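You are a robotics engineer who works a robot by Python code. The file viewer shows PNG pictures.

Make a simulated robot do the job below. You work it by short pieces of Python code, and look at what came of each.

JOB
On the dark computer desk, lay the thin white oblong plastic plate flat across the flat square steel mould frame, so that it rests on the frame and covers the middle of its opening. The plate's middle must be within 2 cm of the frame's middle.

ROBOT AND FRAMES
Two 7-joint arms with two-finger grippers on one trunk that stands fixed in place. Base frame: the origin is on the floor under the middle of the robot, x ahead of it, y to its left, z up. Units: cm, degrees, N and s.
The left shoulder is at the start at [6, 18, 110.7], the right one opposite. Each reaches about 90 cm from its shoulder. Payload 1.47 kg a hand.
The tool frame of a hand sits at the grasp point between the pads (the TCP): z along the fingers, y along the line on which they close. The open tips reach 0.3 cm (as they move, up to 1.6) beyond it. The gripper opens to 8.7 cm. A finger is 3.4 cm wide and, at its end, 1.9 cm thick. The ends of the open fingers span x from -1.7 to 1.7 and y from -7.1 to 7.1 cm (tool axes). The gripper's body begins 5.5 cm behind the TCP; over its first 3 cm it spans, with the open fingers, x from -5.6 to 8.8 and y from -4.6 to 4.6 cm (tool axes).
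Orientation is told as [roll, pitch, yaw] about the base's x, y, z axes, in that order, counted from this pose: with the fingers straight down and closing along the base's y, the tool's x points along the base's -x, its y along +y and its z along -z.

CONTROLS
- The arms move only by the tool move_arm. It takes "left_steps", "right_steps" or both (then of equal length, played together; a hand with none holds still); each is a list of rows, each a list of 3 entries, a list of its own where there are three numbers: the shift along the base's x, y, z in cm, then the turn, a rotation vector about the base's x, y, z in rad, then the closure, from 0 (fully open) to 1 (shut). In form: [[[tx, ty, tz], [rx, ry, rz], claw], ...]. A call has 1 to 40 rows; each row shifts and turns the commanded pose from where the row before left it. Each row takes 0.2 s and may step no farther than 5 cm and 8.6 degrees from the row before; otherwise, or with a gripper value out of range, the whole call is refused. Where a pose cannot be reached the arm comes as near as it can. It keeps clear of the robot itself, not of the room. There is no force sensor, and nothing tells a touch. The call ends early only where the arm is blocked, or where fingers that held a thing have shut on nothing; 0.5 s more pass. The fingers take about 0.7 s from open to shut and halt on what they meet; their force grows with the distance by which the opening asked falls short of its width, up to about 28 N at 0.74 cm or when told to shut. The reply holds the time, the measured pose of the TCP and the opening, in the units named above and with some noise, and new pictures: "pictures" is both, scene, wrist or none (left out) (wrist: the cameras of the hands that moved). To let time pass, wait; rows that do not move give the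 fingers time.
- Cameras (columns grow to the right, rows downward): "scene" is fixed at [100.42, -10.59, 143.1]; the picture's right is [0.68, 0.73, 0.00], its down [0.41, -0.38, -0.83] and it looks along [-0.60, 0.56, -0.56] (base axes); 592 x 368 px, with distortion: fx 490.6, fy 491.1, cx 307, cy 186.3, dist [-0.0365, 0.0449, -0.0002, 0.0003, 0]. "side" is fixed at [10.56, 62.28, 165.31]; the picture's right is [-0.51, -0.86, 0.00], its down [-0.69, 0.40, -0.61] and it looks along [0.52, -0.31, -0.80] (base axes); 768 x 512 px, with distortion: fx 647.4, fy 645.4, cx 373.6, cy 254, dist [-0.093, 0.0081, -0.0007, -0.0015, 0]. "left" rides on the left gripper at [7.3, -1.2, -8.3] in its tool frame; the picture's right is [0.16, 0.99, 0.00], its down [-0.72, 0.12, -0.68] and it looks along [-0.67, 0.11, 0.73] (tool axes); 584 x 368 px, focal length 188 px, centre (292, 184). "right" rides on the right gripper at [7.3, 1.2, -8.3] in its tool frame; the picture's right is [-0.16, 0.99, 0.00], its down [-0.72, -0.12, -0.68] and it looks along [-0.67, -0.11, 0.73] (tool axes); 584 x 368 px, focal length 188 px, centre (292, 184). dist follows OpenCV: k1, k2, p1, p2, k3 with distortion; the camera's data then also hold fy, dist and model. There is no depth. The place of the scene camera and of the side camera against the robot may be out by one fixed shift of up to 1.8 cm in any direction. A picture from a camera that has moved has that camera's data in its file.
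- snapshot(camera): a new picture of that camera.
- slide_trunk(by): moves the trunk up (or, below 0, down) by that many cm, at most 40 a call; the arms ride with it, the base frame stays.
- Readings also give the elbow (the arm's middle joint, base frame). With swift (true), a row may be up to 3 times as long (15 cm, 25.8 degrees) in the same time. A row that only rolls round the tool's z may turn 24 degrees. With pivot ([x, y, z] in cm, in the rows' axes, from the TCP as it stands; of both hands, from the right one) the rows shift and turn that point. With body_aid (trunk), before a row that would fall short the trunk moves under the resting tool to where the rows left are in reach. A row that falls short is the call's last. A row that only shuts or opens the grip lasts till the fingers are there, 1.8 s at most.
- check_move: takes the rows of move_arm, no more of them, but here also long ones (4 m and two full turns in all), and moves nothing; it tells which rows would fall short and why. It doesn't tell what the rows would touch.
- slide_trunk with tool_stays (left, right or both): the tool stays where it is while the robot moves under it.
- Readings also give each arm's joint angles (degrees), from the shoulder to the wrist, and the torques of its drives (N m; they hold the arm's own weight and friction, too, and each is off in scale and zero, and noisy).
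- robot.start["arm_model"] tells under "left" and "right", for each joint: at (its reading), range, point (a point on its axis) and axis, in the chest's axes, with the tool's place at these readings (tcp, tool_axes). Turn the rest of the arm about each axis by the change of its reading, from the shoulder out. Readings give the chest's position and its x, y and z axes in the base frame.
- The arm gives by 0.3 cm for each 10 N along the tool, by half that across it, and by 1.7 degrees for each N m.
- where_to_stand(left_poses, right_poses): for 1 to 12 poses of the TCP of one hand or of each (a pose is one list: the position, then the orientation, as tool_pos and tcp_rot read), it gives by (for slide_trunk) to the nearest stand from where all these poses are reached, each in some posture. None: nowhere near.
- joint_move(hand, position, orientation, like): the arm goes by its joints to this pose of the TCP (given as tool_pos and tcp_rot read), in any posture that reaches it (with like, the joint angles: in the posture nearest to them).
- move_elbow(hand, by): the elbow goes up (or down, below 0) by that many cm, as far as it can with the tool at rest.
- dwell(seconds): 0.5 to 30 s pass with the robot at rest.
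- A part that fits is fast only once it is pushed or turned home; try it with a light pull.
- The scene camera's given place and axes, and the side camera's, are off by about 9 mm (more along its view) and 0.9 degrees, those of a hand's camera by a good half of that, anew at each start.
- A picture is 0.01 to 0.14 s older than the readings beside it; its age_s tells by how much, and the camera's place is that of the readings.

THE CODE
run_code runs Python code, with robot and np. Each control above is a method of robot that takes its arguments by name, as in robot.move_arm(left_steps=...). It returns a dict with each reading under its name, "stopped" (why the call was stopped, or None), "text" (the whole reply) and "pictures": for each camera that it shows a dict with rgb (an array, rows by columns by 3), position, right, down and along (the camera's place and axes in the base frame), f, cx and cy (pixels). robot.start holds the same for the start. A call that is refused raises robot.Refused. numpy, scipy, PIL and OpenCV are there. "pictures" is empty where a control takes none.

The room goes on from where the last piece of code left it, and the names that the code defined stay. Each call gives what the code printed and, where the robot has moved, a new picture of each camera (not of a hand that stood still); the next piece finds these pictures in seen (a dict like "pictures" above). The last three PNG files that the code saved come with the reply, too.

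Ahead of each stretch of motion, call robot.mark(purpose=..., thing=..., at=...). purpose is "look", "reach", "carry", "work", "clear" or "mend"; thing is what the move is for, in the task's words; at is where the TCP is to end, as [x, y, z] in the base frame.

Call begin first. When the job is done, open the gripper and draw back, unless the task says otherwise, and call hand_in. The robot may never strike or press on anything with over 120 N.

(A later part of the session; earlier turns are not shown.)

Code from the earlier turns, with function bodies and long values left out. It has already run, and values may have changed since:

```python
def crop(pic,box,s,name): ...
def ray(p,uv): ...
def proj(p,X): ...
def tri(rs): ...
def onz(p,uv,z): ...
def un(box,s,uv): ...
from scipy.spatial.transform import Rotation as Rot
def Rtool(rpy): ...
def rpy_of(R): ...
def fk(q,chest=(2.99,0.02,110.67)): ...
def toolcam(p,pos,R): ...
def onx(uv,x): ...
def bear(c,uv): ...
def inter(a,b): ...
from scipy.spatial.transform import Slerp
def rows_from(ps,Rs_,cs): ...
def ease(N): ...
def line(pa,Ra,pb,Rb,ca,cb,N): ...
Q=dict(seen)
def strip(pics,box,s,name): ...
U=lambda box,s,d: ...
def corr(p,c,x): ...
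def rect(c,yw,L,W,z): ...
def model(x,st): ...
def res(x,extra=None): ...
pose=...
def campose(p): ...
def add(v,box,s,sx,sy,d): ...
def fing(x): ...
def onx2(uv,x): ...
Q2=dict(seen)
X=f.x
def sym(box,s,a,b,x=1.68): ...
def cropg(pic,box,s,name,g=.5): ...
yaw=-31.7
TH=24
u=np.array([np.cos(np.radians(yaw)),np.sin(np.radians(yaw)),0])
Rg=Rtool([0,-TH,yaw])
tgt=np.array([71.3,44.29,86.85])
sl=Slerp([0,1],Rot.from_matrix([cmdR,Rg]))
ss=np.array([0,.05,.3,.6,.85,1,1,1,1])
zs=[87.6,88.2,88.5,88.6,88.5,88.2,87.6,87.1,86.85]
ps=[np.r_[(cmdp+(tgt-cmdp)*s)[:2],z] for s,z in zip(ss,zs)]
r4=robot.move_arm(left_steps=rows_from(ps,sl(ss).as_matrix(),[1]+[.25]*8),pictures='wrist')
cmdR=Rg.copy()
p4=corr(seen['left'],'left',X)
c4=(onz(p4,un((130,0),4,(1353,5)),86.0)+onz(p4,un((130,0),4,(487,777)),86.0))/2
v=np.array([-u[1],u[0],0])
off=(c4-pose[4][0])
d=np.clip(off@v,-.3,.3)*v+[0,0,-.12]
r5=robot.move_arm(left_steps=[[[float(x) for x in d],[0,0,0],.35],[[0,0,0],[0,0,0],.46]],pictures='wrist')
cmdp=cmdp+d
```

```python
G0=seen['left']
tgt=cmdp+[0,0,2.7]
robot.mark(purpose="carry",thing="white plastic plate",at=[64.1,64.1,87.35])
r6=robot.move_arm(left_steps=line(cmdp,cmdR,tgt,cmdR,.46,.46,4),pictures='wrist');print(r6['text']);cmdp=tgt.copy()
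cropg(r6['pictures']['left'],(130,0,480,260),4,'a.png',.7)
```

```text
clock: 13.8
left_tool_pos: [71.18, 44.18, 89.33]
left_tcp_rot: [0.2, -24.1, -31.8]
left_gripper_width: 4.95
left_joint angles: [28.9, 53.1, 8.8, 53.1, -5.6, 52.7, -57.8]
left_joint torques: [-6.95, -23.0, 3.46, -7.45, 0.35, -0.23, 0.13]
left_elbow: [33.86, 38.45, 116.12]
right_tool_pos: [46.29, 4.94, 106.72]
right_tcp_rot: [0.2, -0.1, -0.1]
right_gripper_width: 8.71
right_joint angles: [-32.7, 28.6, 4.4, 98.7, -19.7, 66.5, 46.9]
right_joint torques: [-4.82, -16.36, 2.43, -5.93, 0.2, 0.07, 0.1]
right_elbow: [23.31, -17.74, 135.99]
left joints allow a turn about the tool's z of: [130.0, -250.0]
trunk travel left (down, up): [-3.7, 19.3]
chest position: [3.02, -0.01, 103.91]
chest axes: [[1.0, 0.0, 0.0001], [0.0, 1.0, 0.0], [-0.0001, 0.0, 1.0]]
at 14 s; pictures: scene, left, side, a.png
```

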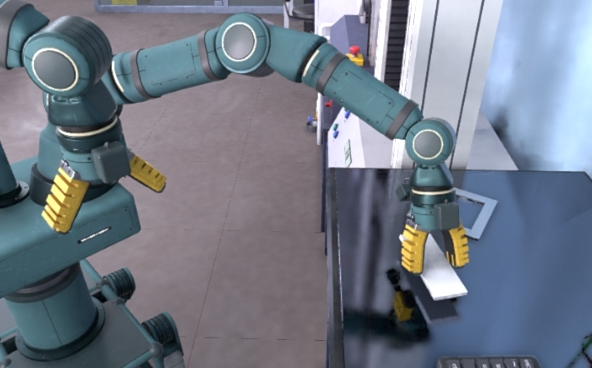

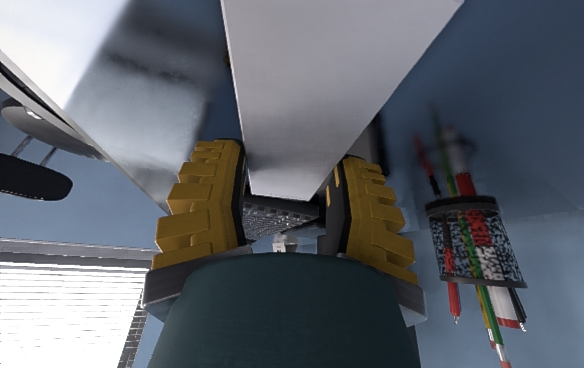

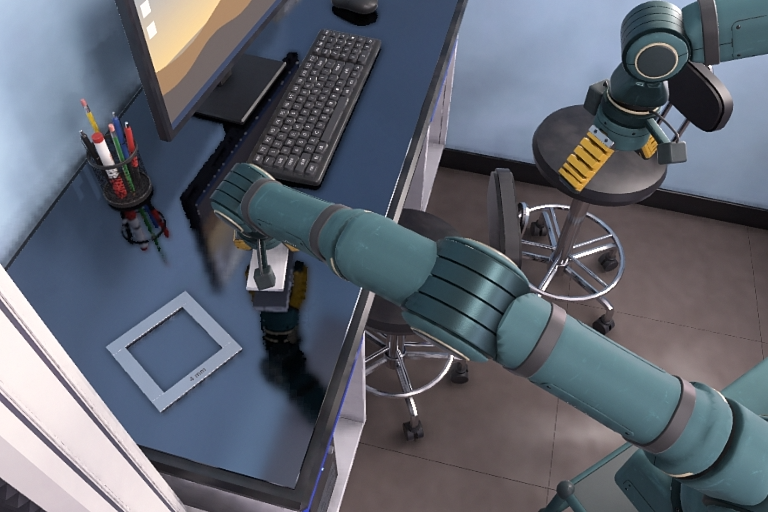

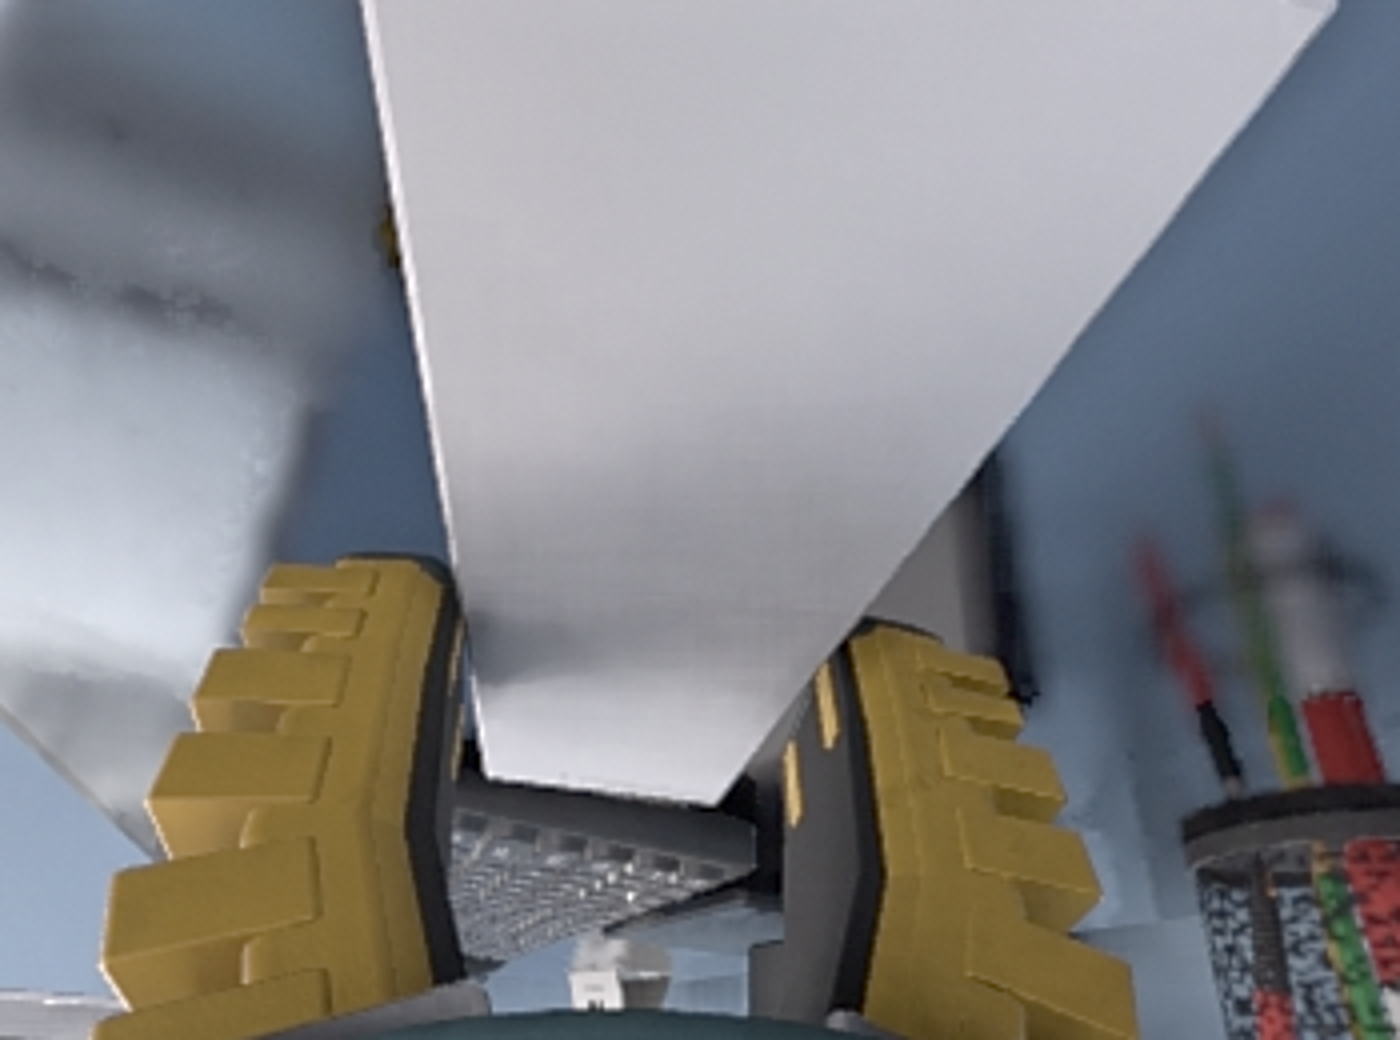

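```python
fc=np.array([63.05,63.8]);fy=14.9;u2=np.array([np.cos(np.radians(fy)),np.sin(np.radians(fy)),0]);v2=np.array([-u2[1],u2[0],0])
Rp=Rtool([0,-TH,fy]);tgt=np.r_[fc,88.8]+1.1*u2
N=13;s=ease(N);sl=Slerp([0,1],Rot.from_matrix([cmdR,Rp]))
ps=[cmdp+(tgt-cmdp)*x+[0,0,0.9*np.sin(np.pi*x)] for x in s]
rows=rows_from(ps,sl(s).as_matrix(),[.46]*(N+1))
ck=robot.check_move(left_steps=rows)['text'];print(ck)
if ck.startswith('every'):
    robot.mark(purpose="carry",thing="white plastic plate",at=[float(tgt[0]),float(tgt[1]),87.35])
    r7=robot.move_arm(left_steps=rows,pictures='wrist');print(r7['text']);cmdp=tgt.copy();cmdR=Rp.copy()
    cropg(r7['pictures']['left'],(0,0,584,368),3,'a.png',.7)
```

```text
every row is in reach
clock: 16.7
left_tool_pos: [64.03, 63.95, 88.32]
left_tcp_rot: [0.4, -23.9, 14.6]
left_gripper_width: 4.95
left_joint angles: [36.8, 52.1, -4.8, 48.2, -1.2, 45.3, -27.5]
left_joint torques: [-6.64, -24.02, 1.31, -8.77, 0.07, -0.48, 0.17]
left_elbow: [30.47, 42.28, 115.48]
right_tool_pos: [46.29, 4.94, 106.71]
right_tcp_rot: [0.2, -0.1, 0.0]
right_gripper_width: 8.71
right_joint angles: [-32.7, 28.6, 4.4, 98.7, -19.7, 66.5, 46.9]
right_joint torques: [-4.28, -15.95, 2.92, -6.03, 0.17, 0.13, 0.15]
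right_elbow: [23.31, -17.74, 135.99]
left joints allow a turn about the tool's z of: [160.0, -220.0]
trunk travel left (down, up): [-3.7, 19.3]
chest position: [3.02, -0.01, 103.91]
chest axes: [[1.0, 0.0, 0.0], [0.0, 1.0, 0.0], [0.0, 0.0, 1.0]]
at 17 s; pictures: scene, left, side, a.png
```

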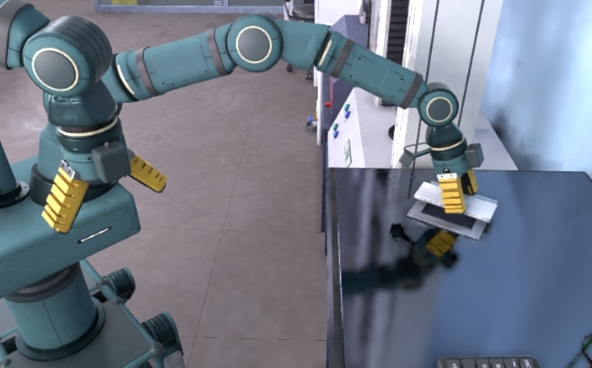

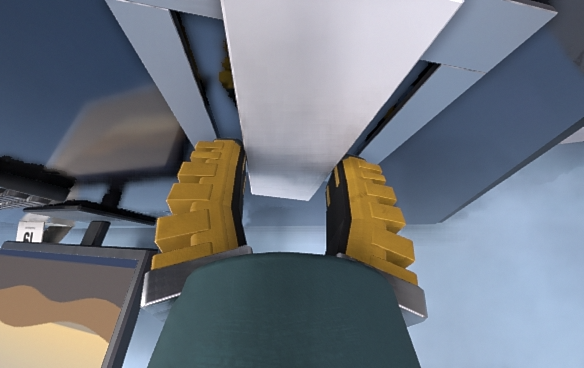

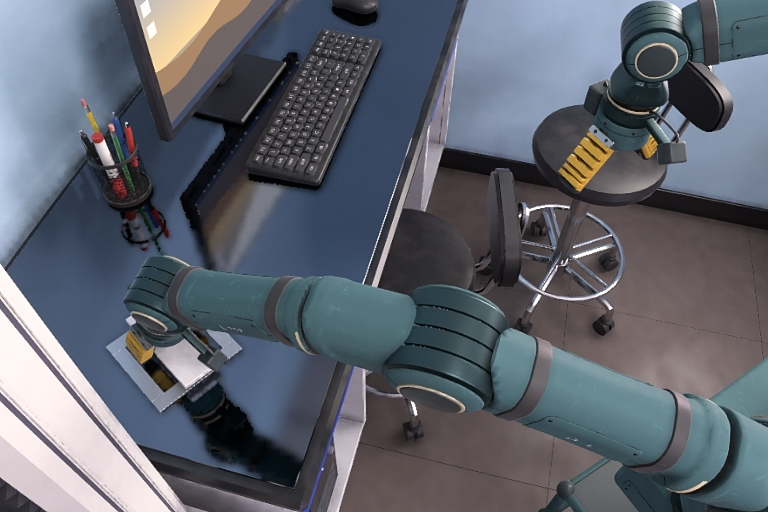

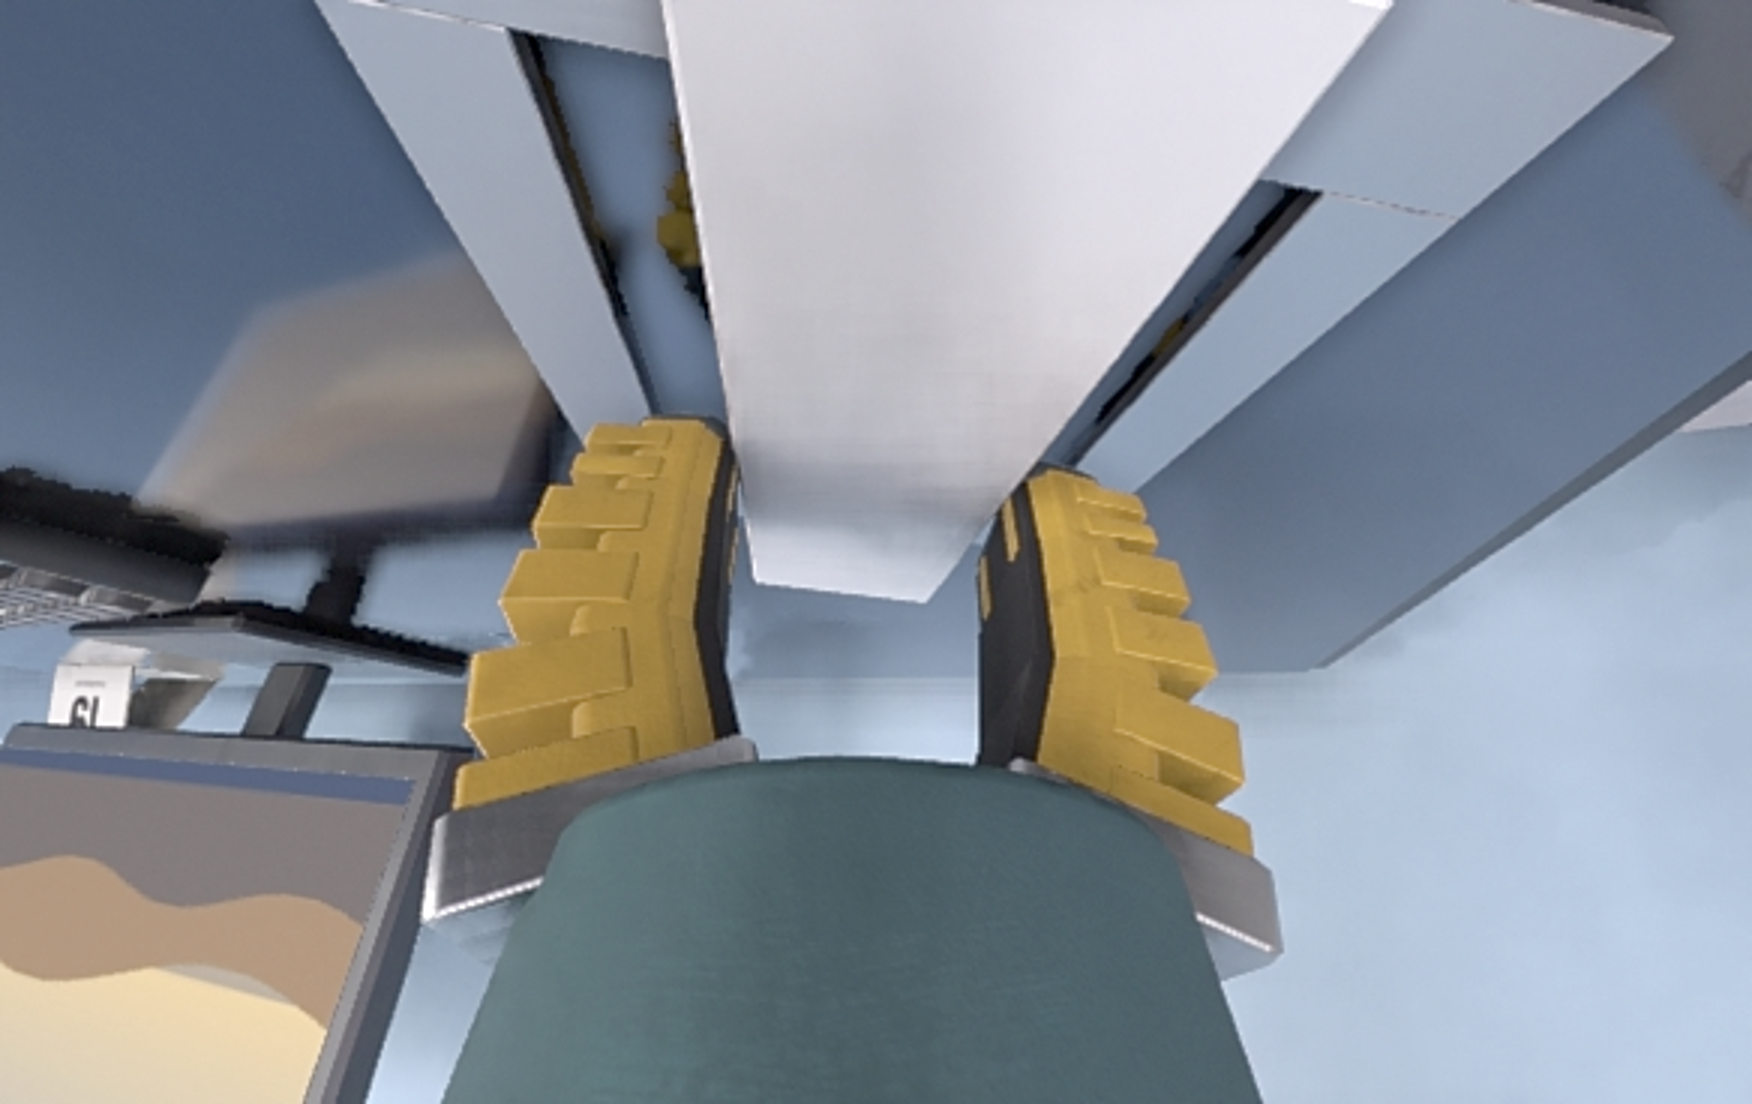

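```python
p7=corr(seen['left'],'left',X);pose[7]=campose(seen['left']);print(pose[7][0],rpy_of(pose[7][1]),cmdp,campose(G0)[0])
for z in (85.3,85.6,85.9):
    b=onz(p7,un((0,0),3,(508,30)),z);c=onz(p7,un((0,0),3,(1323,192)),z);C=onz(p7,un((0,0),3,(1674,38)),z)
    e=(c-b)/np.linalg.norm(c-b);a=np.array([e[1],-e[0],0]);print(z,np.linalg.norm(c-b),np.degrees(np.arctan2(a[1],a[0])),(b+c)/2+5*a,C)
pg=corr(G0,'left',X);gp,gR=campose(G0)
cg=(onz(pg,un((130,0),4,(1345,14)),86.0)+onz(pg,un((130,0),4,(486,777)),86.0))/2
cn=pose[7][0]+pose[7][1]@gR.T@(cg-gp);print('plate top centre',cn)
crop(seen['scene'],(390,150,520,260),8,'a.png')
```

```text
[63.96 64.08 88.51] [  0.32 -23.96  14.65] [64.11 64.08 88.8 ] [71.36 44.24 86.87]
85.3 10.233429073466388 14.985541302531345 [63.08 63.87 85.3 ] [54.42 68.97 85.3 ]
85.6 9.831391779252687 14.985541302531301 [62.93 63.78 85.6 ] [54.41 68.64 85.6 ]
85.9 9.429354485038964 14.985541302531287 [62.78 63.7  85.9 ] [54.41 68.3  85.9 ]
plate top centre [62.84 63.74 87.64]
at 17 s; pictures: a.png
```

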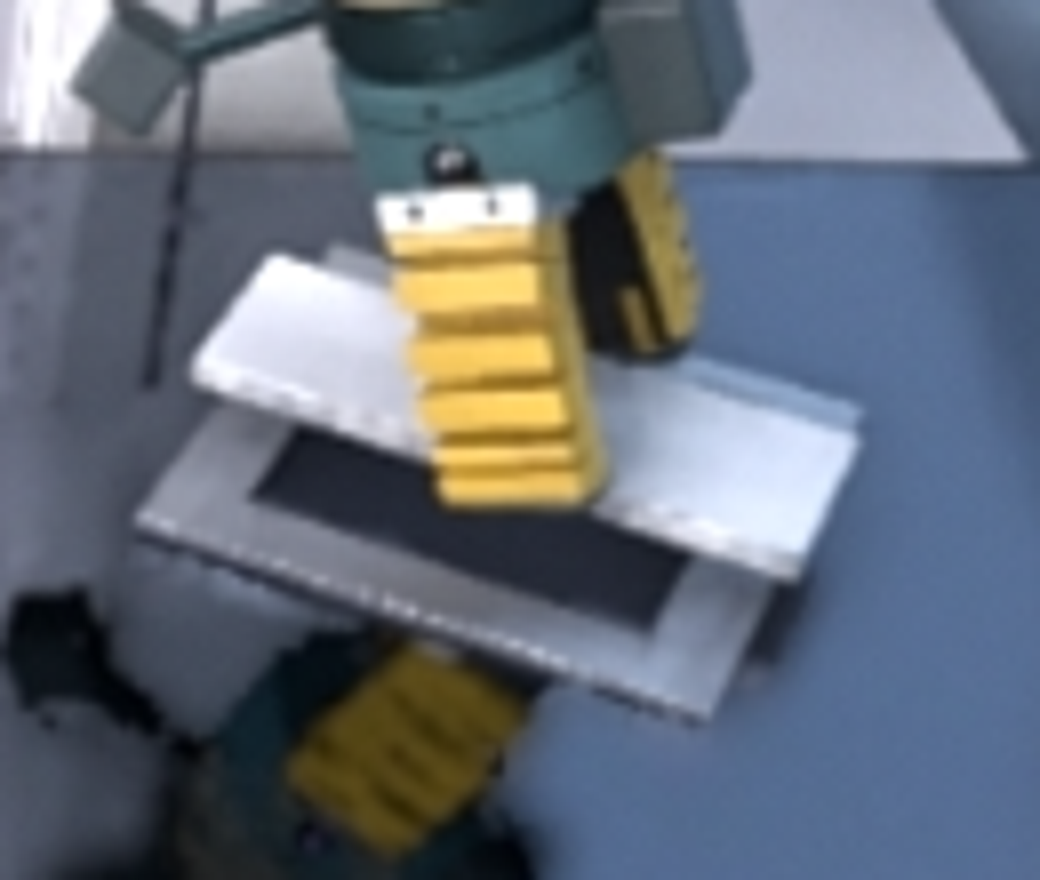

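```python
tgt=cmdp+[0.12,0.08,-1.25]
robot.mark(purpose="carry",thing="white plastic plate",at=[64.15,64.1,87.25])
r8=robot.move_arm(left_steps=line(cmdp,cmdR,tgt,cmdR,.46,.46,4),pictures='wrist');print(r8['text']);cmdp=tgt.copy()
p8=corr(r8['pictures']['left'],'left',X);ps8=campose(r8['pictures']['left']);print(ps8[0])
cropg(r8['pictures']['left'],(0,0,584,368),3,'a.png',.7)
crop(robot.snapshot(camera='scene')['pictures']['scene'],(390,150,520,260),8,'b.png')
```

```text
clock: 18.0
left_tool_pos: [64.14, 64.02, 87.28]
left_tcp_rot: [0.4, -23.9, 14.5]
left_gripper_width: 4.95
left_joint angles: [37.0, 53.3, -4.7, 47.5, -1.1, 44.8, -27.7]
left_joint torques: [-6.33, -23.96, 1.23, -9.1, 0.14, -0.48, 0.15]
left_elbow: [30.93, 42.33, 114.74]
right_tool_pos: [46.3, 4.94, 106.71]
right_tcp_rot: [0.2, -0.1, -0.1]
right_gripper_width: 8.71
right_joint angles: [-32.7, 28.6, 4.4, 98.7, -19.7, 66.5, 46.8]
right_joint torques: [-4.72, -16.19, 2.79, -5.96, 0.14, 0.15, 0.1]
right_elbow: [23.31, -17.74, 135.99]
left joints allow a turn about the tool's z of: [160.0, -220.0]
trunk travel left (down, up): [-3.7, 19.3]
chest position: [3.02, -0.0, 103.91]
chest axes: [[1.0, 0.0, 0.0], [0.0, 1.0, -0.0001], [0.0, 0.0001, 1.0]]
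[64.22 64.21 87.47]
at 18 s; pictures: scene, left, side, a.png, b.png
```

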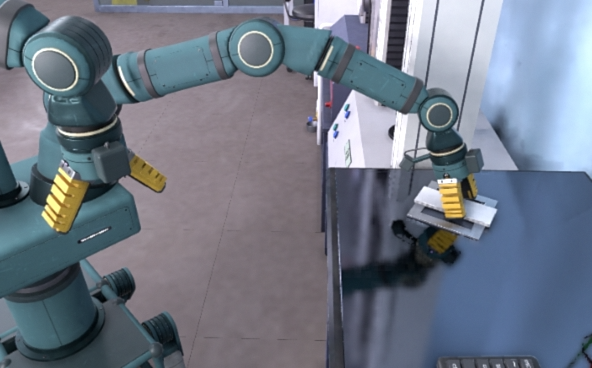

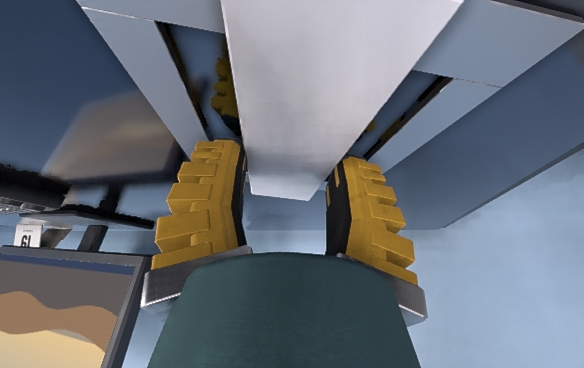

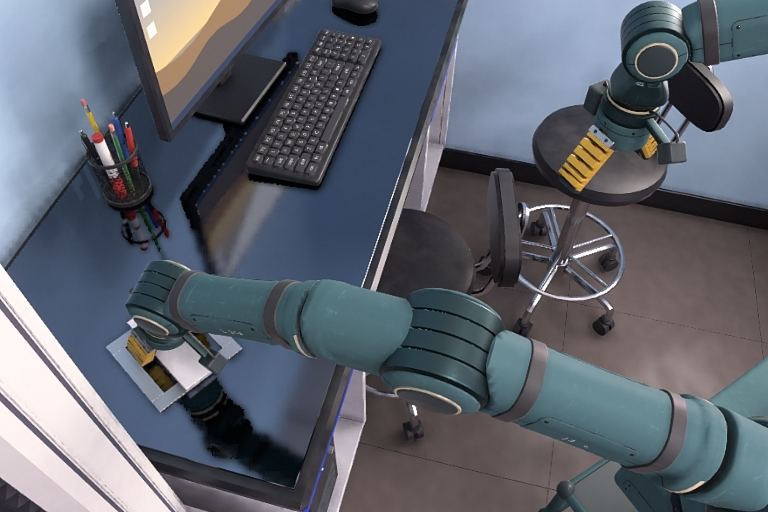

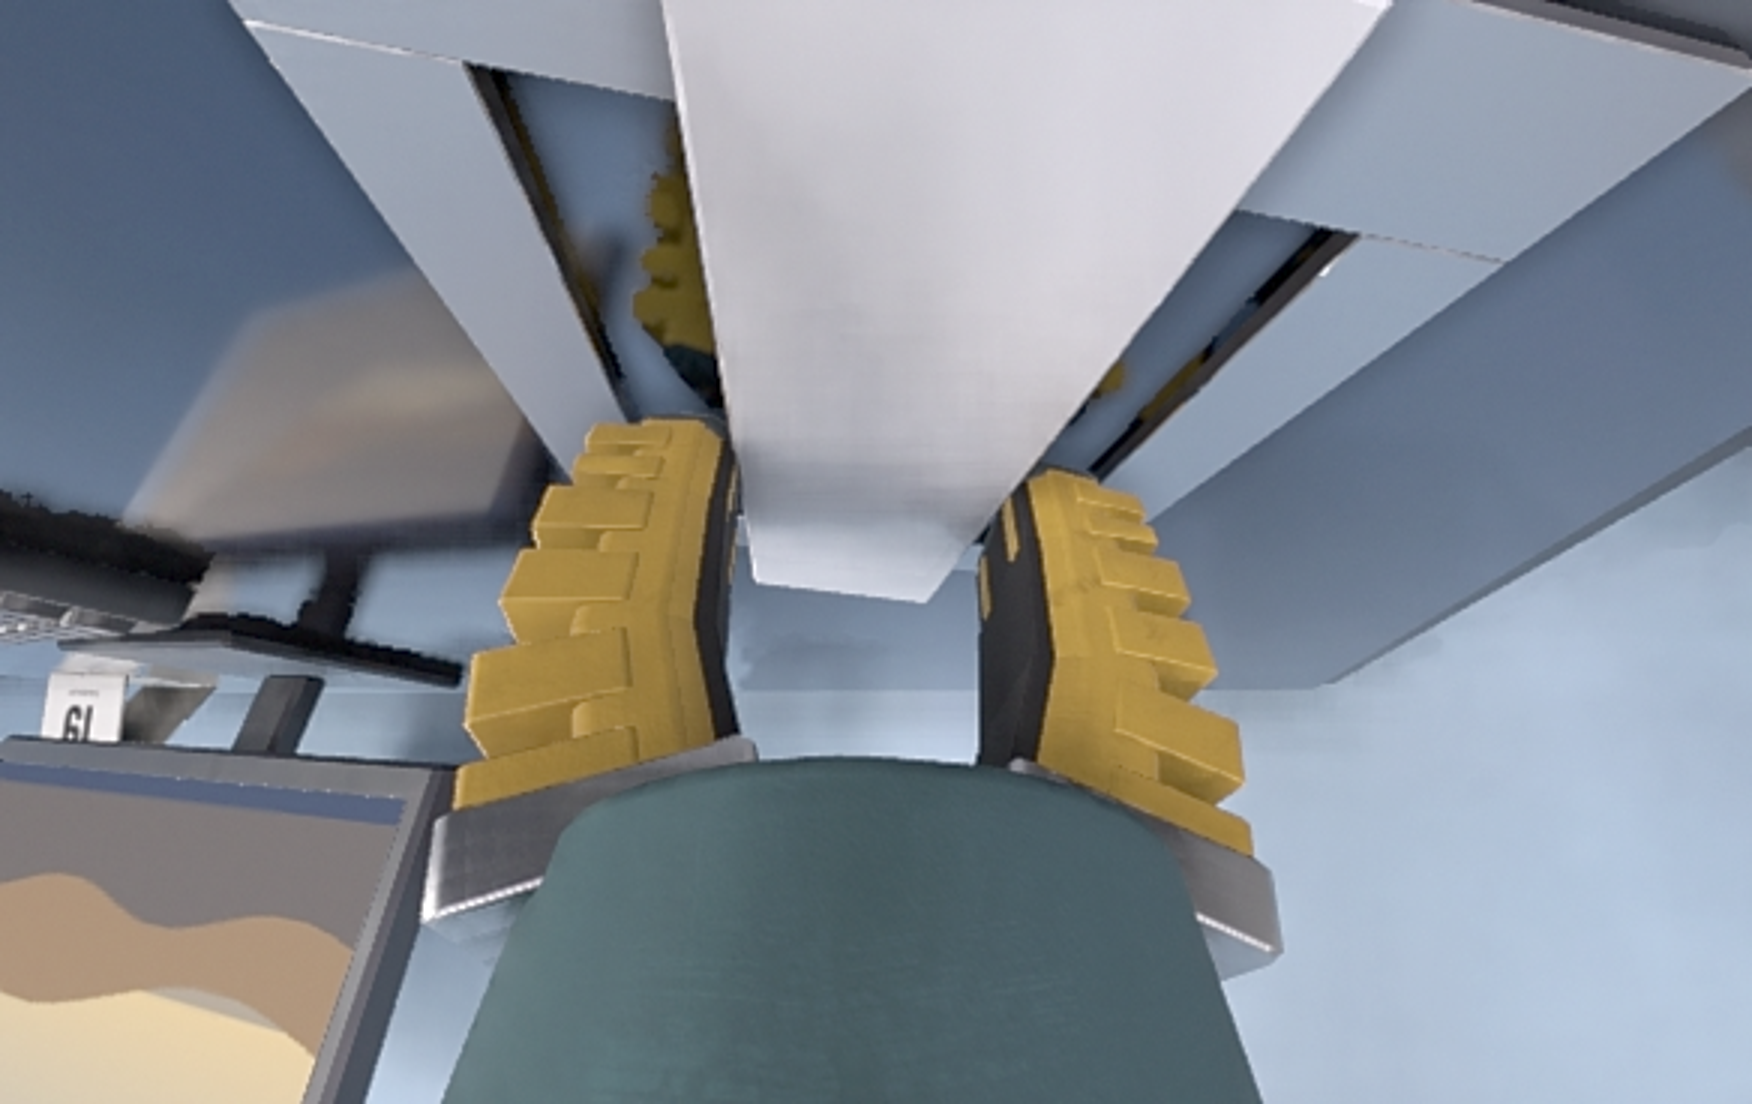

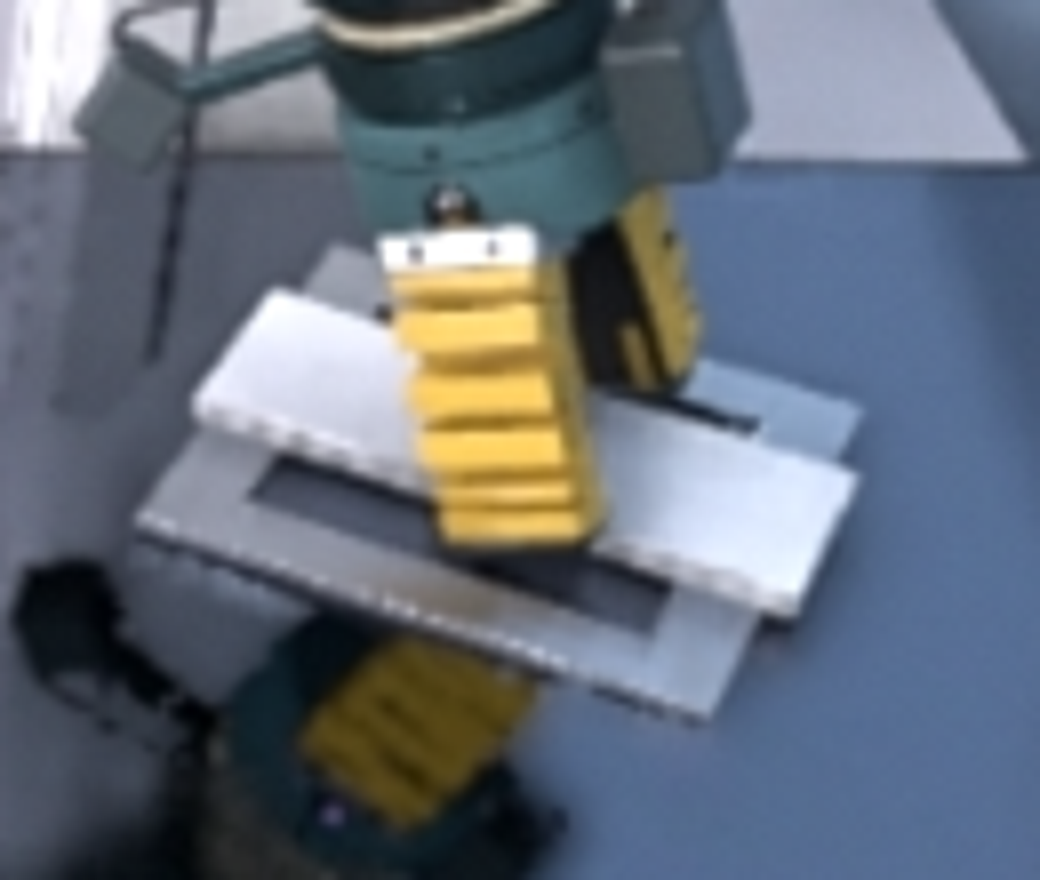

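```python
r9=robot.move_arm(left_steps=[[[0,0,-0.2],[0,0,0],.46]]);cmdp=cmdp+[0,0,-.2];print(r9['left_tool_pos'],r9['left_joint torques'],r9['stopped'])
back=np.array([-11.,-15,0])
zs=[0,0,.6,2,4,6.3,8.6,10.5,11.8,12.6,13];hs=[0,0,0,0,.04,.15,.35,.58,.79,.94,1]
cs=[.46,.27,.27,.27,.1,0,0,0,0,0,0]
ps=[cmdp+back*h+[0,0,z] for z,h in zip(zs,hs)]
rows=rows_from(ps,[cmdR]*len(ps),cs)
for r_ in rows: r_[1]=[0,0,0]
ck=robot.check_move(left_steps=rows)['text'];print(ck)
if ck.startswith('every'):
    robot.mark(purpose="clear",thing="white plastic plate",at=[float(x) for x in ps[-1]])
    r10=robot.move_arm(left_steps=rows,pictures='both');print(r10['text']);cmdp=ps[-1]
    crop(r10['pictures']['scene'],(390,150,520,260),8,'a.png')
    crop(robot.snapshot(camera='side')['pictures']['side'],(90,270,260,430),6,'b.png')
```

```text
[64.22, 63.87, 87.16] [-5.76, -23.04, 1.15, -8.13, 0.1, -0.41, 0.11] None
every row is in reach
clock: 21.6
left_tool_pos: [53.31, 48.94, 99.91]
left_tcp_rot: [0.2, -24.0, 14.8]
left_gripper_width: 8.71
left_joint angles: [19.9, 16.3, -11.8, 99.2, -11.3, 31.8, -11.7]
left_joint torques: [-3.49, -15.15, 2.36, -7.64, 0.14, -0.42, 0.08]
left_elbow: [18.72, 34.74, 133.9]
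right_tool_pos: [46.29, 4.94, 106.71]
right_tcp_rot: [0.2, -0.1, -0.1]
right_gripper_width: 8.71
right_joint angles: [-32.7, 28.6, 4.4, 98.7, -19.7, 66.5, 46.8]
right_joint torques: [-4.75, -17.12, 2.5, -5.93, 0.1, 0.05, 0.19]
right_elbow: [23.31, -17.74, 135.99]
left joints allow a turn about the tool's z of: [200.0, -240.0]
trunk travel left (down, up): [-3.7, 19.3]
chest position: [3.02, -0.01, 103.91]
chest axes: [[1.0, 0.0, 0.0], [0.0, 1.0, 0.0], [0.0, 0.0, 1.0]]
at 22 s; pictures: scene, left, side, a.png, b.png
```

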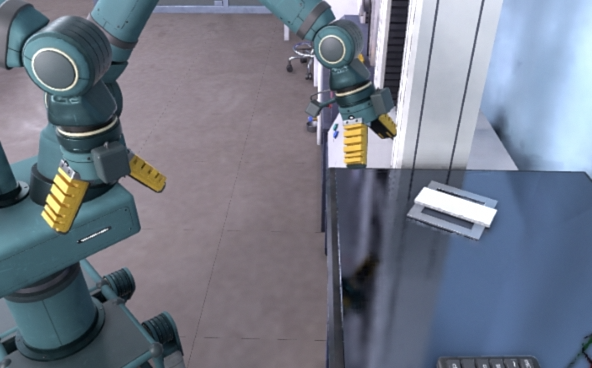

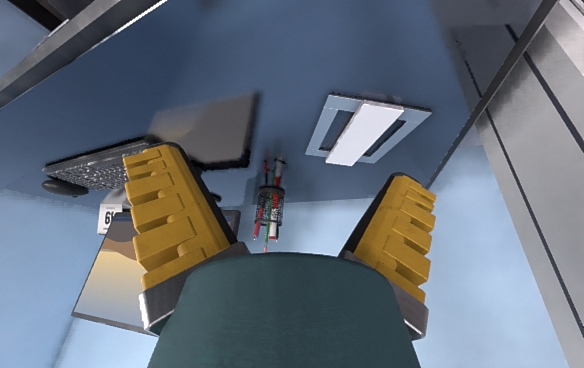

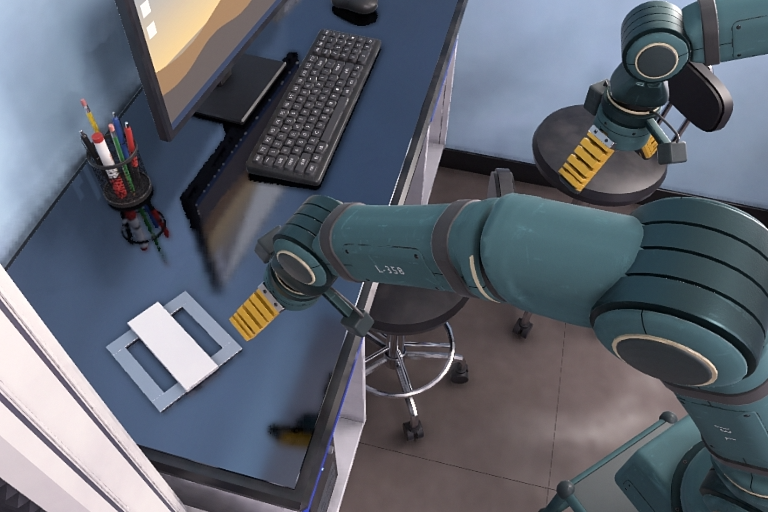

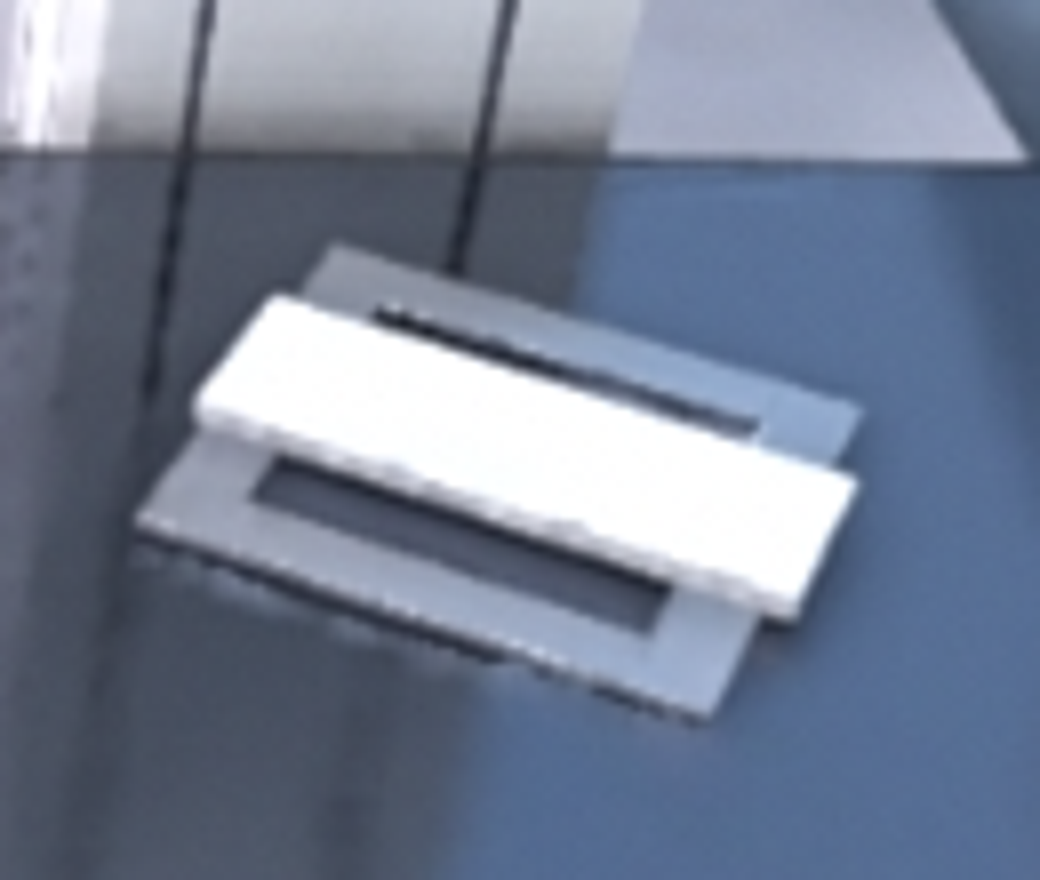

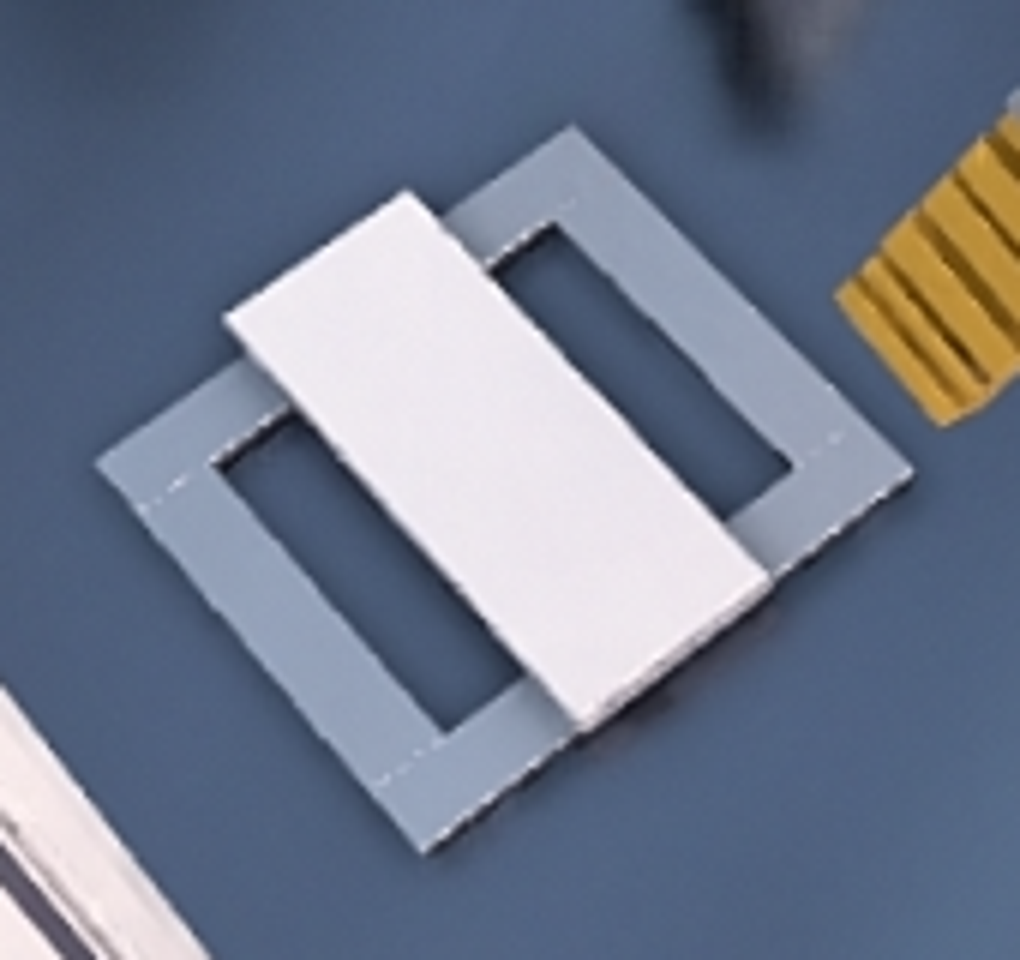

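```python
a=corr(seen['side'],'side',X);b=corr(seen['scene'],'scene',X)
T2=lambda L:np.array([tri([ray(a,un((90,270),6,p)),ray(b,un((390,150),8,q))])[0] for p,q in L])
pl=T2([((772,578),(192,400)),((583,724),(275,293)),((222,318),(858,478)),((407,190),(798,594))])
fr=T2([((915,470),(135,518)),((425,853),(336,242)),((95,463),(864,408)),((573,124),(712,714))])
print(pl,fr,pl.mean(0)-fr.mean(0))
```

```text
[[56.69 59.28 86.23]
 [55.38 64.47 86.32]
 [69.88 68.28 86.4 ]
 [71.19 63.1  86.43]] [[58.13 55.21 85.49]
 [54.54 68.69 85.58]
 [68.07 72.28 85.54]
 [71.66 58.78 85.61]] [0.19 0.05 0.79]
at 22 s; pictures: none, as the robot has not moved
```

Request:
hand_in()

```text
Handed in.
```

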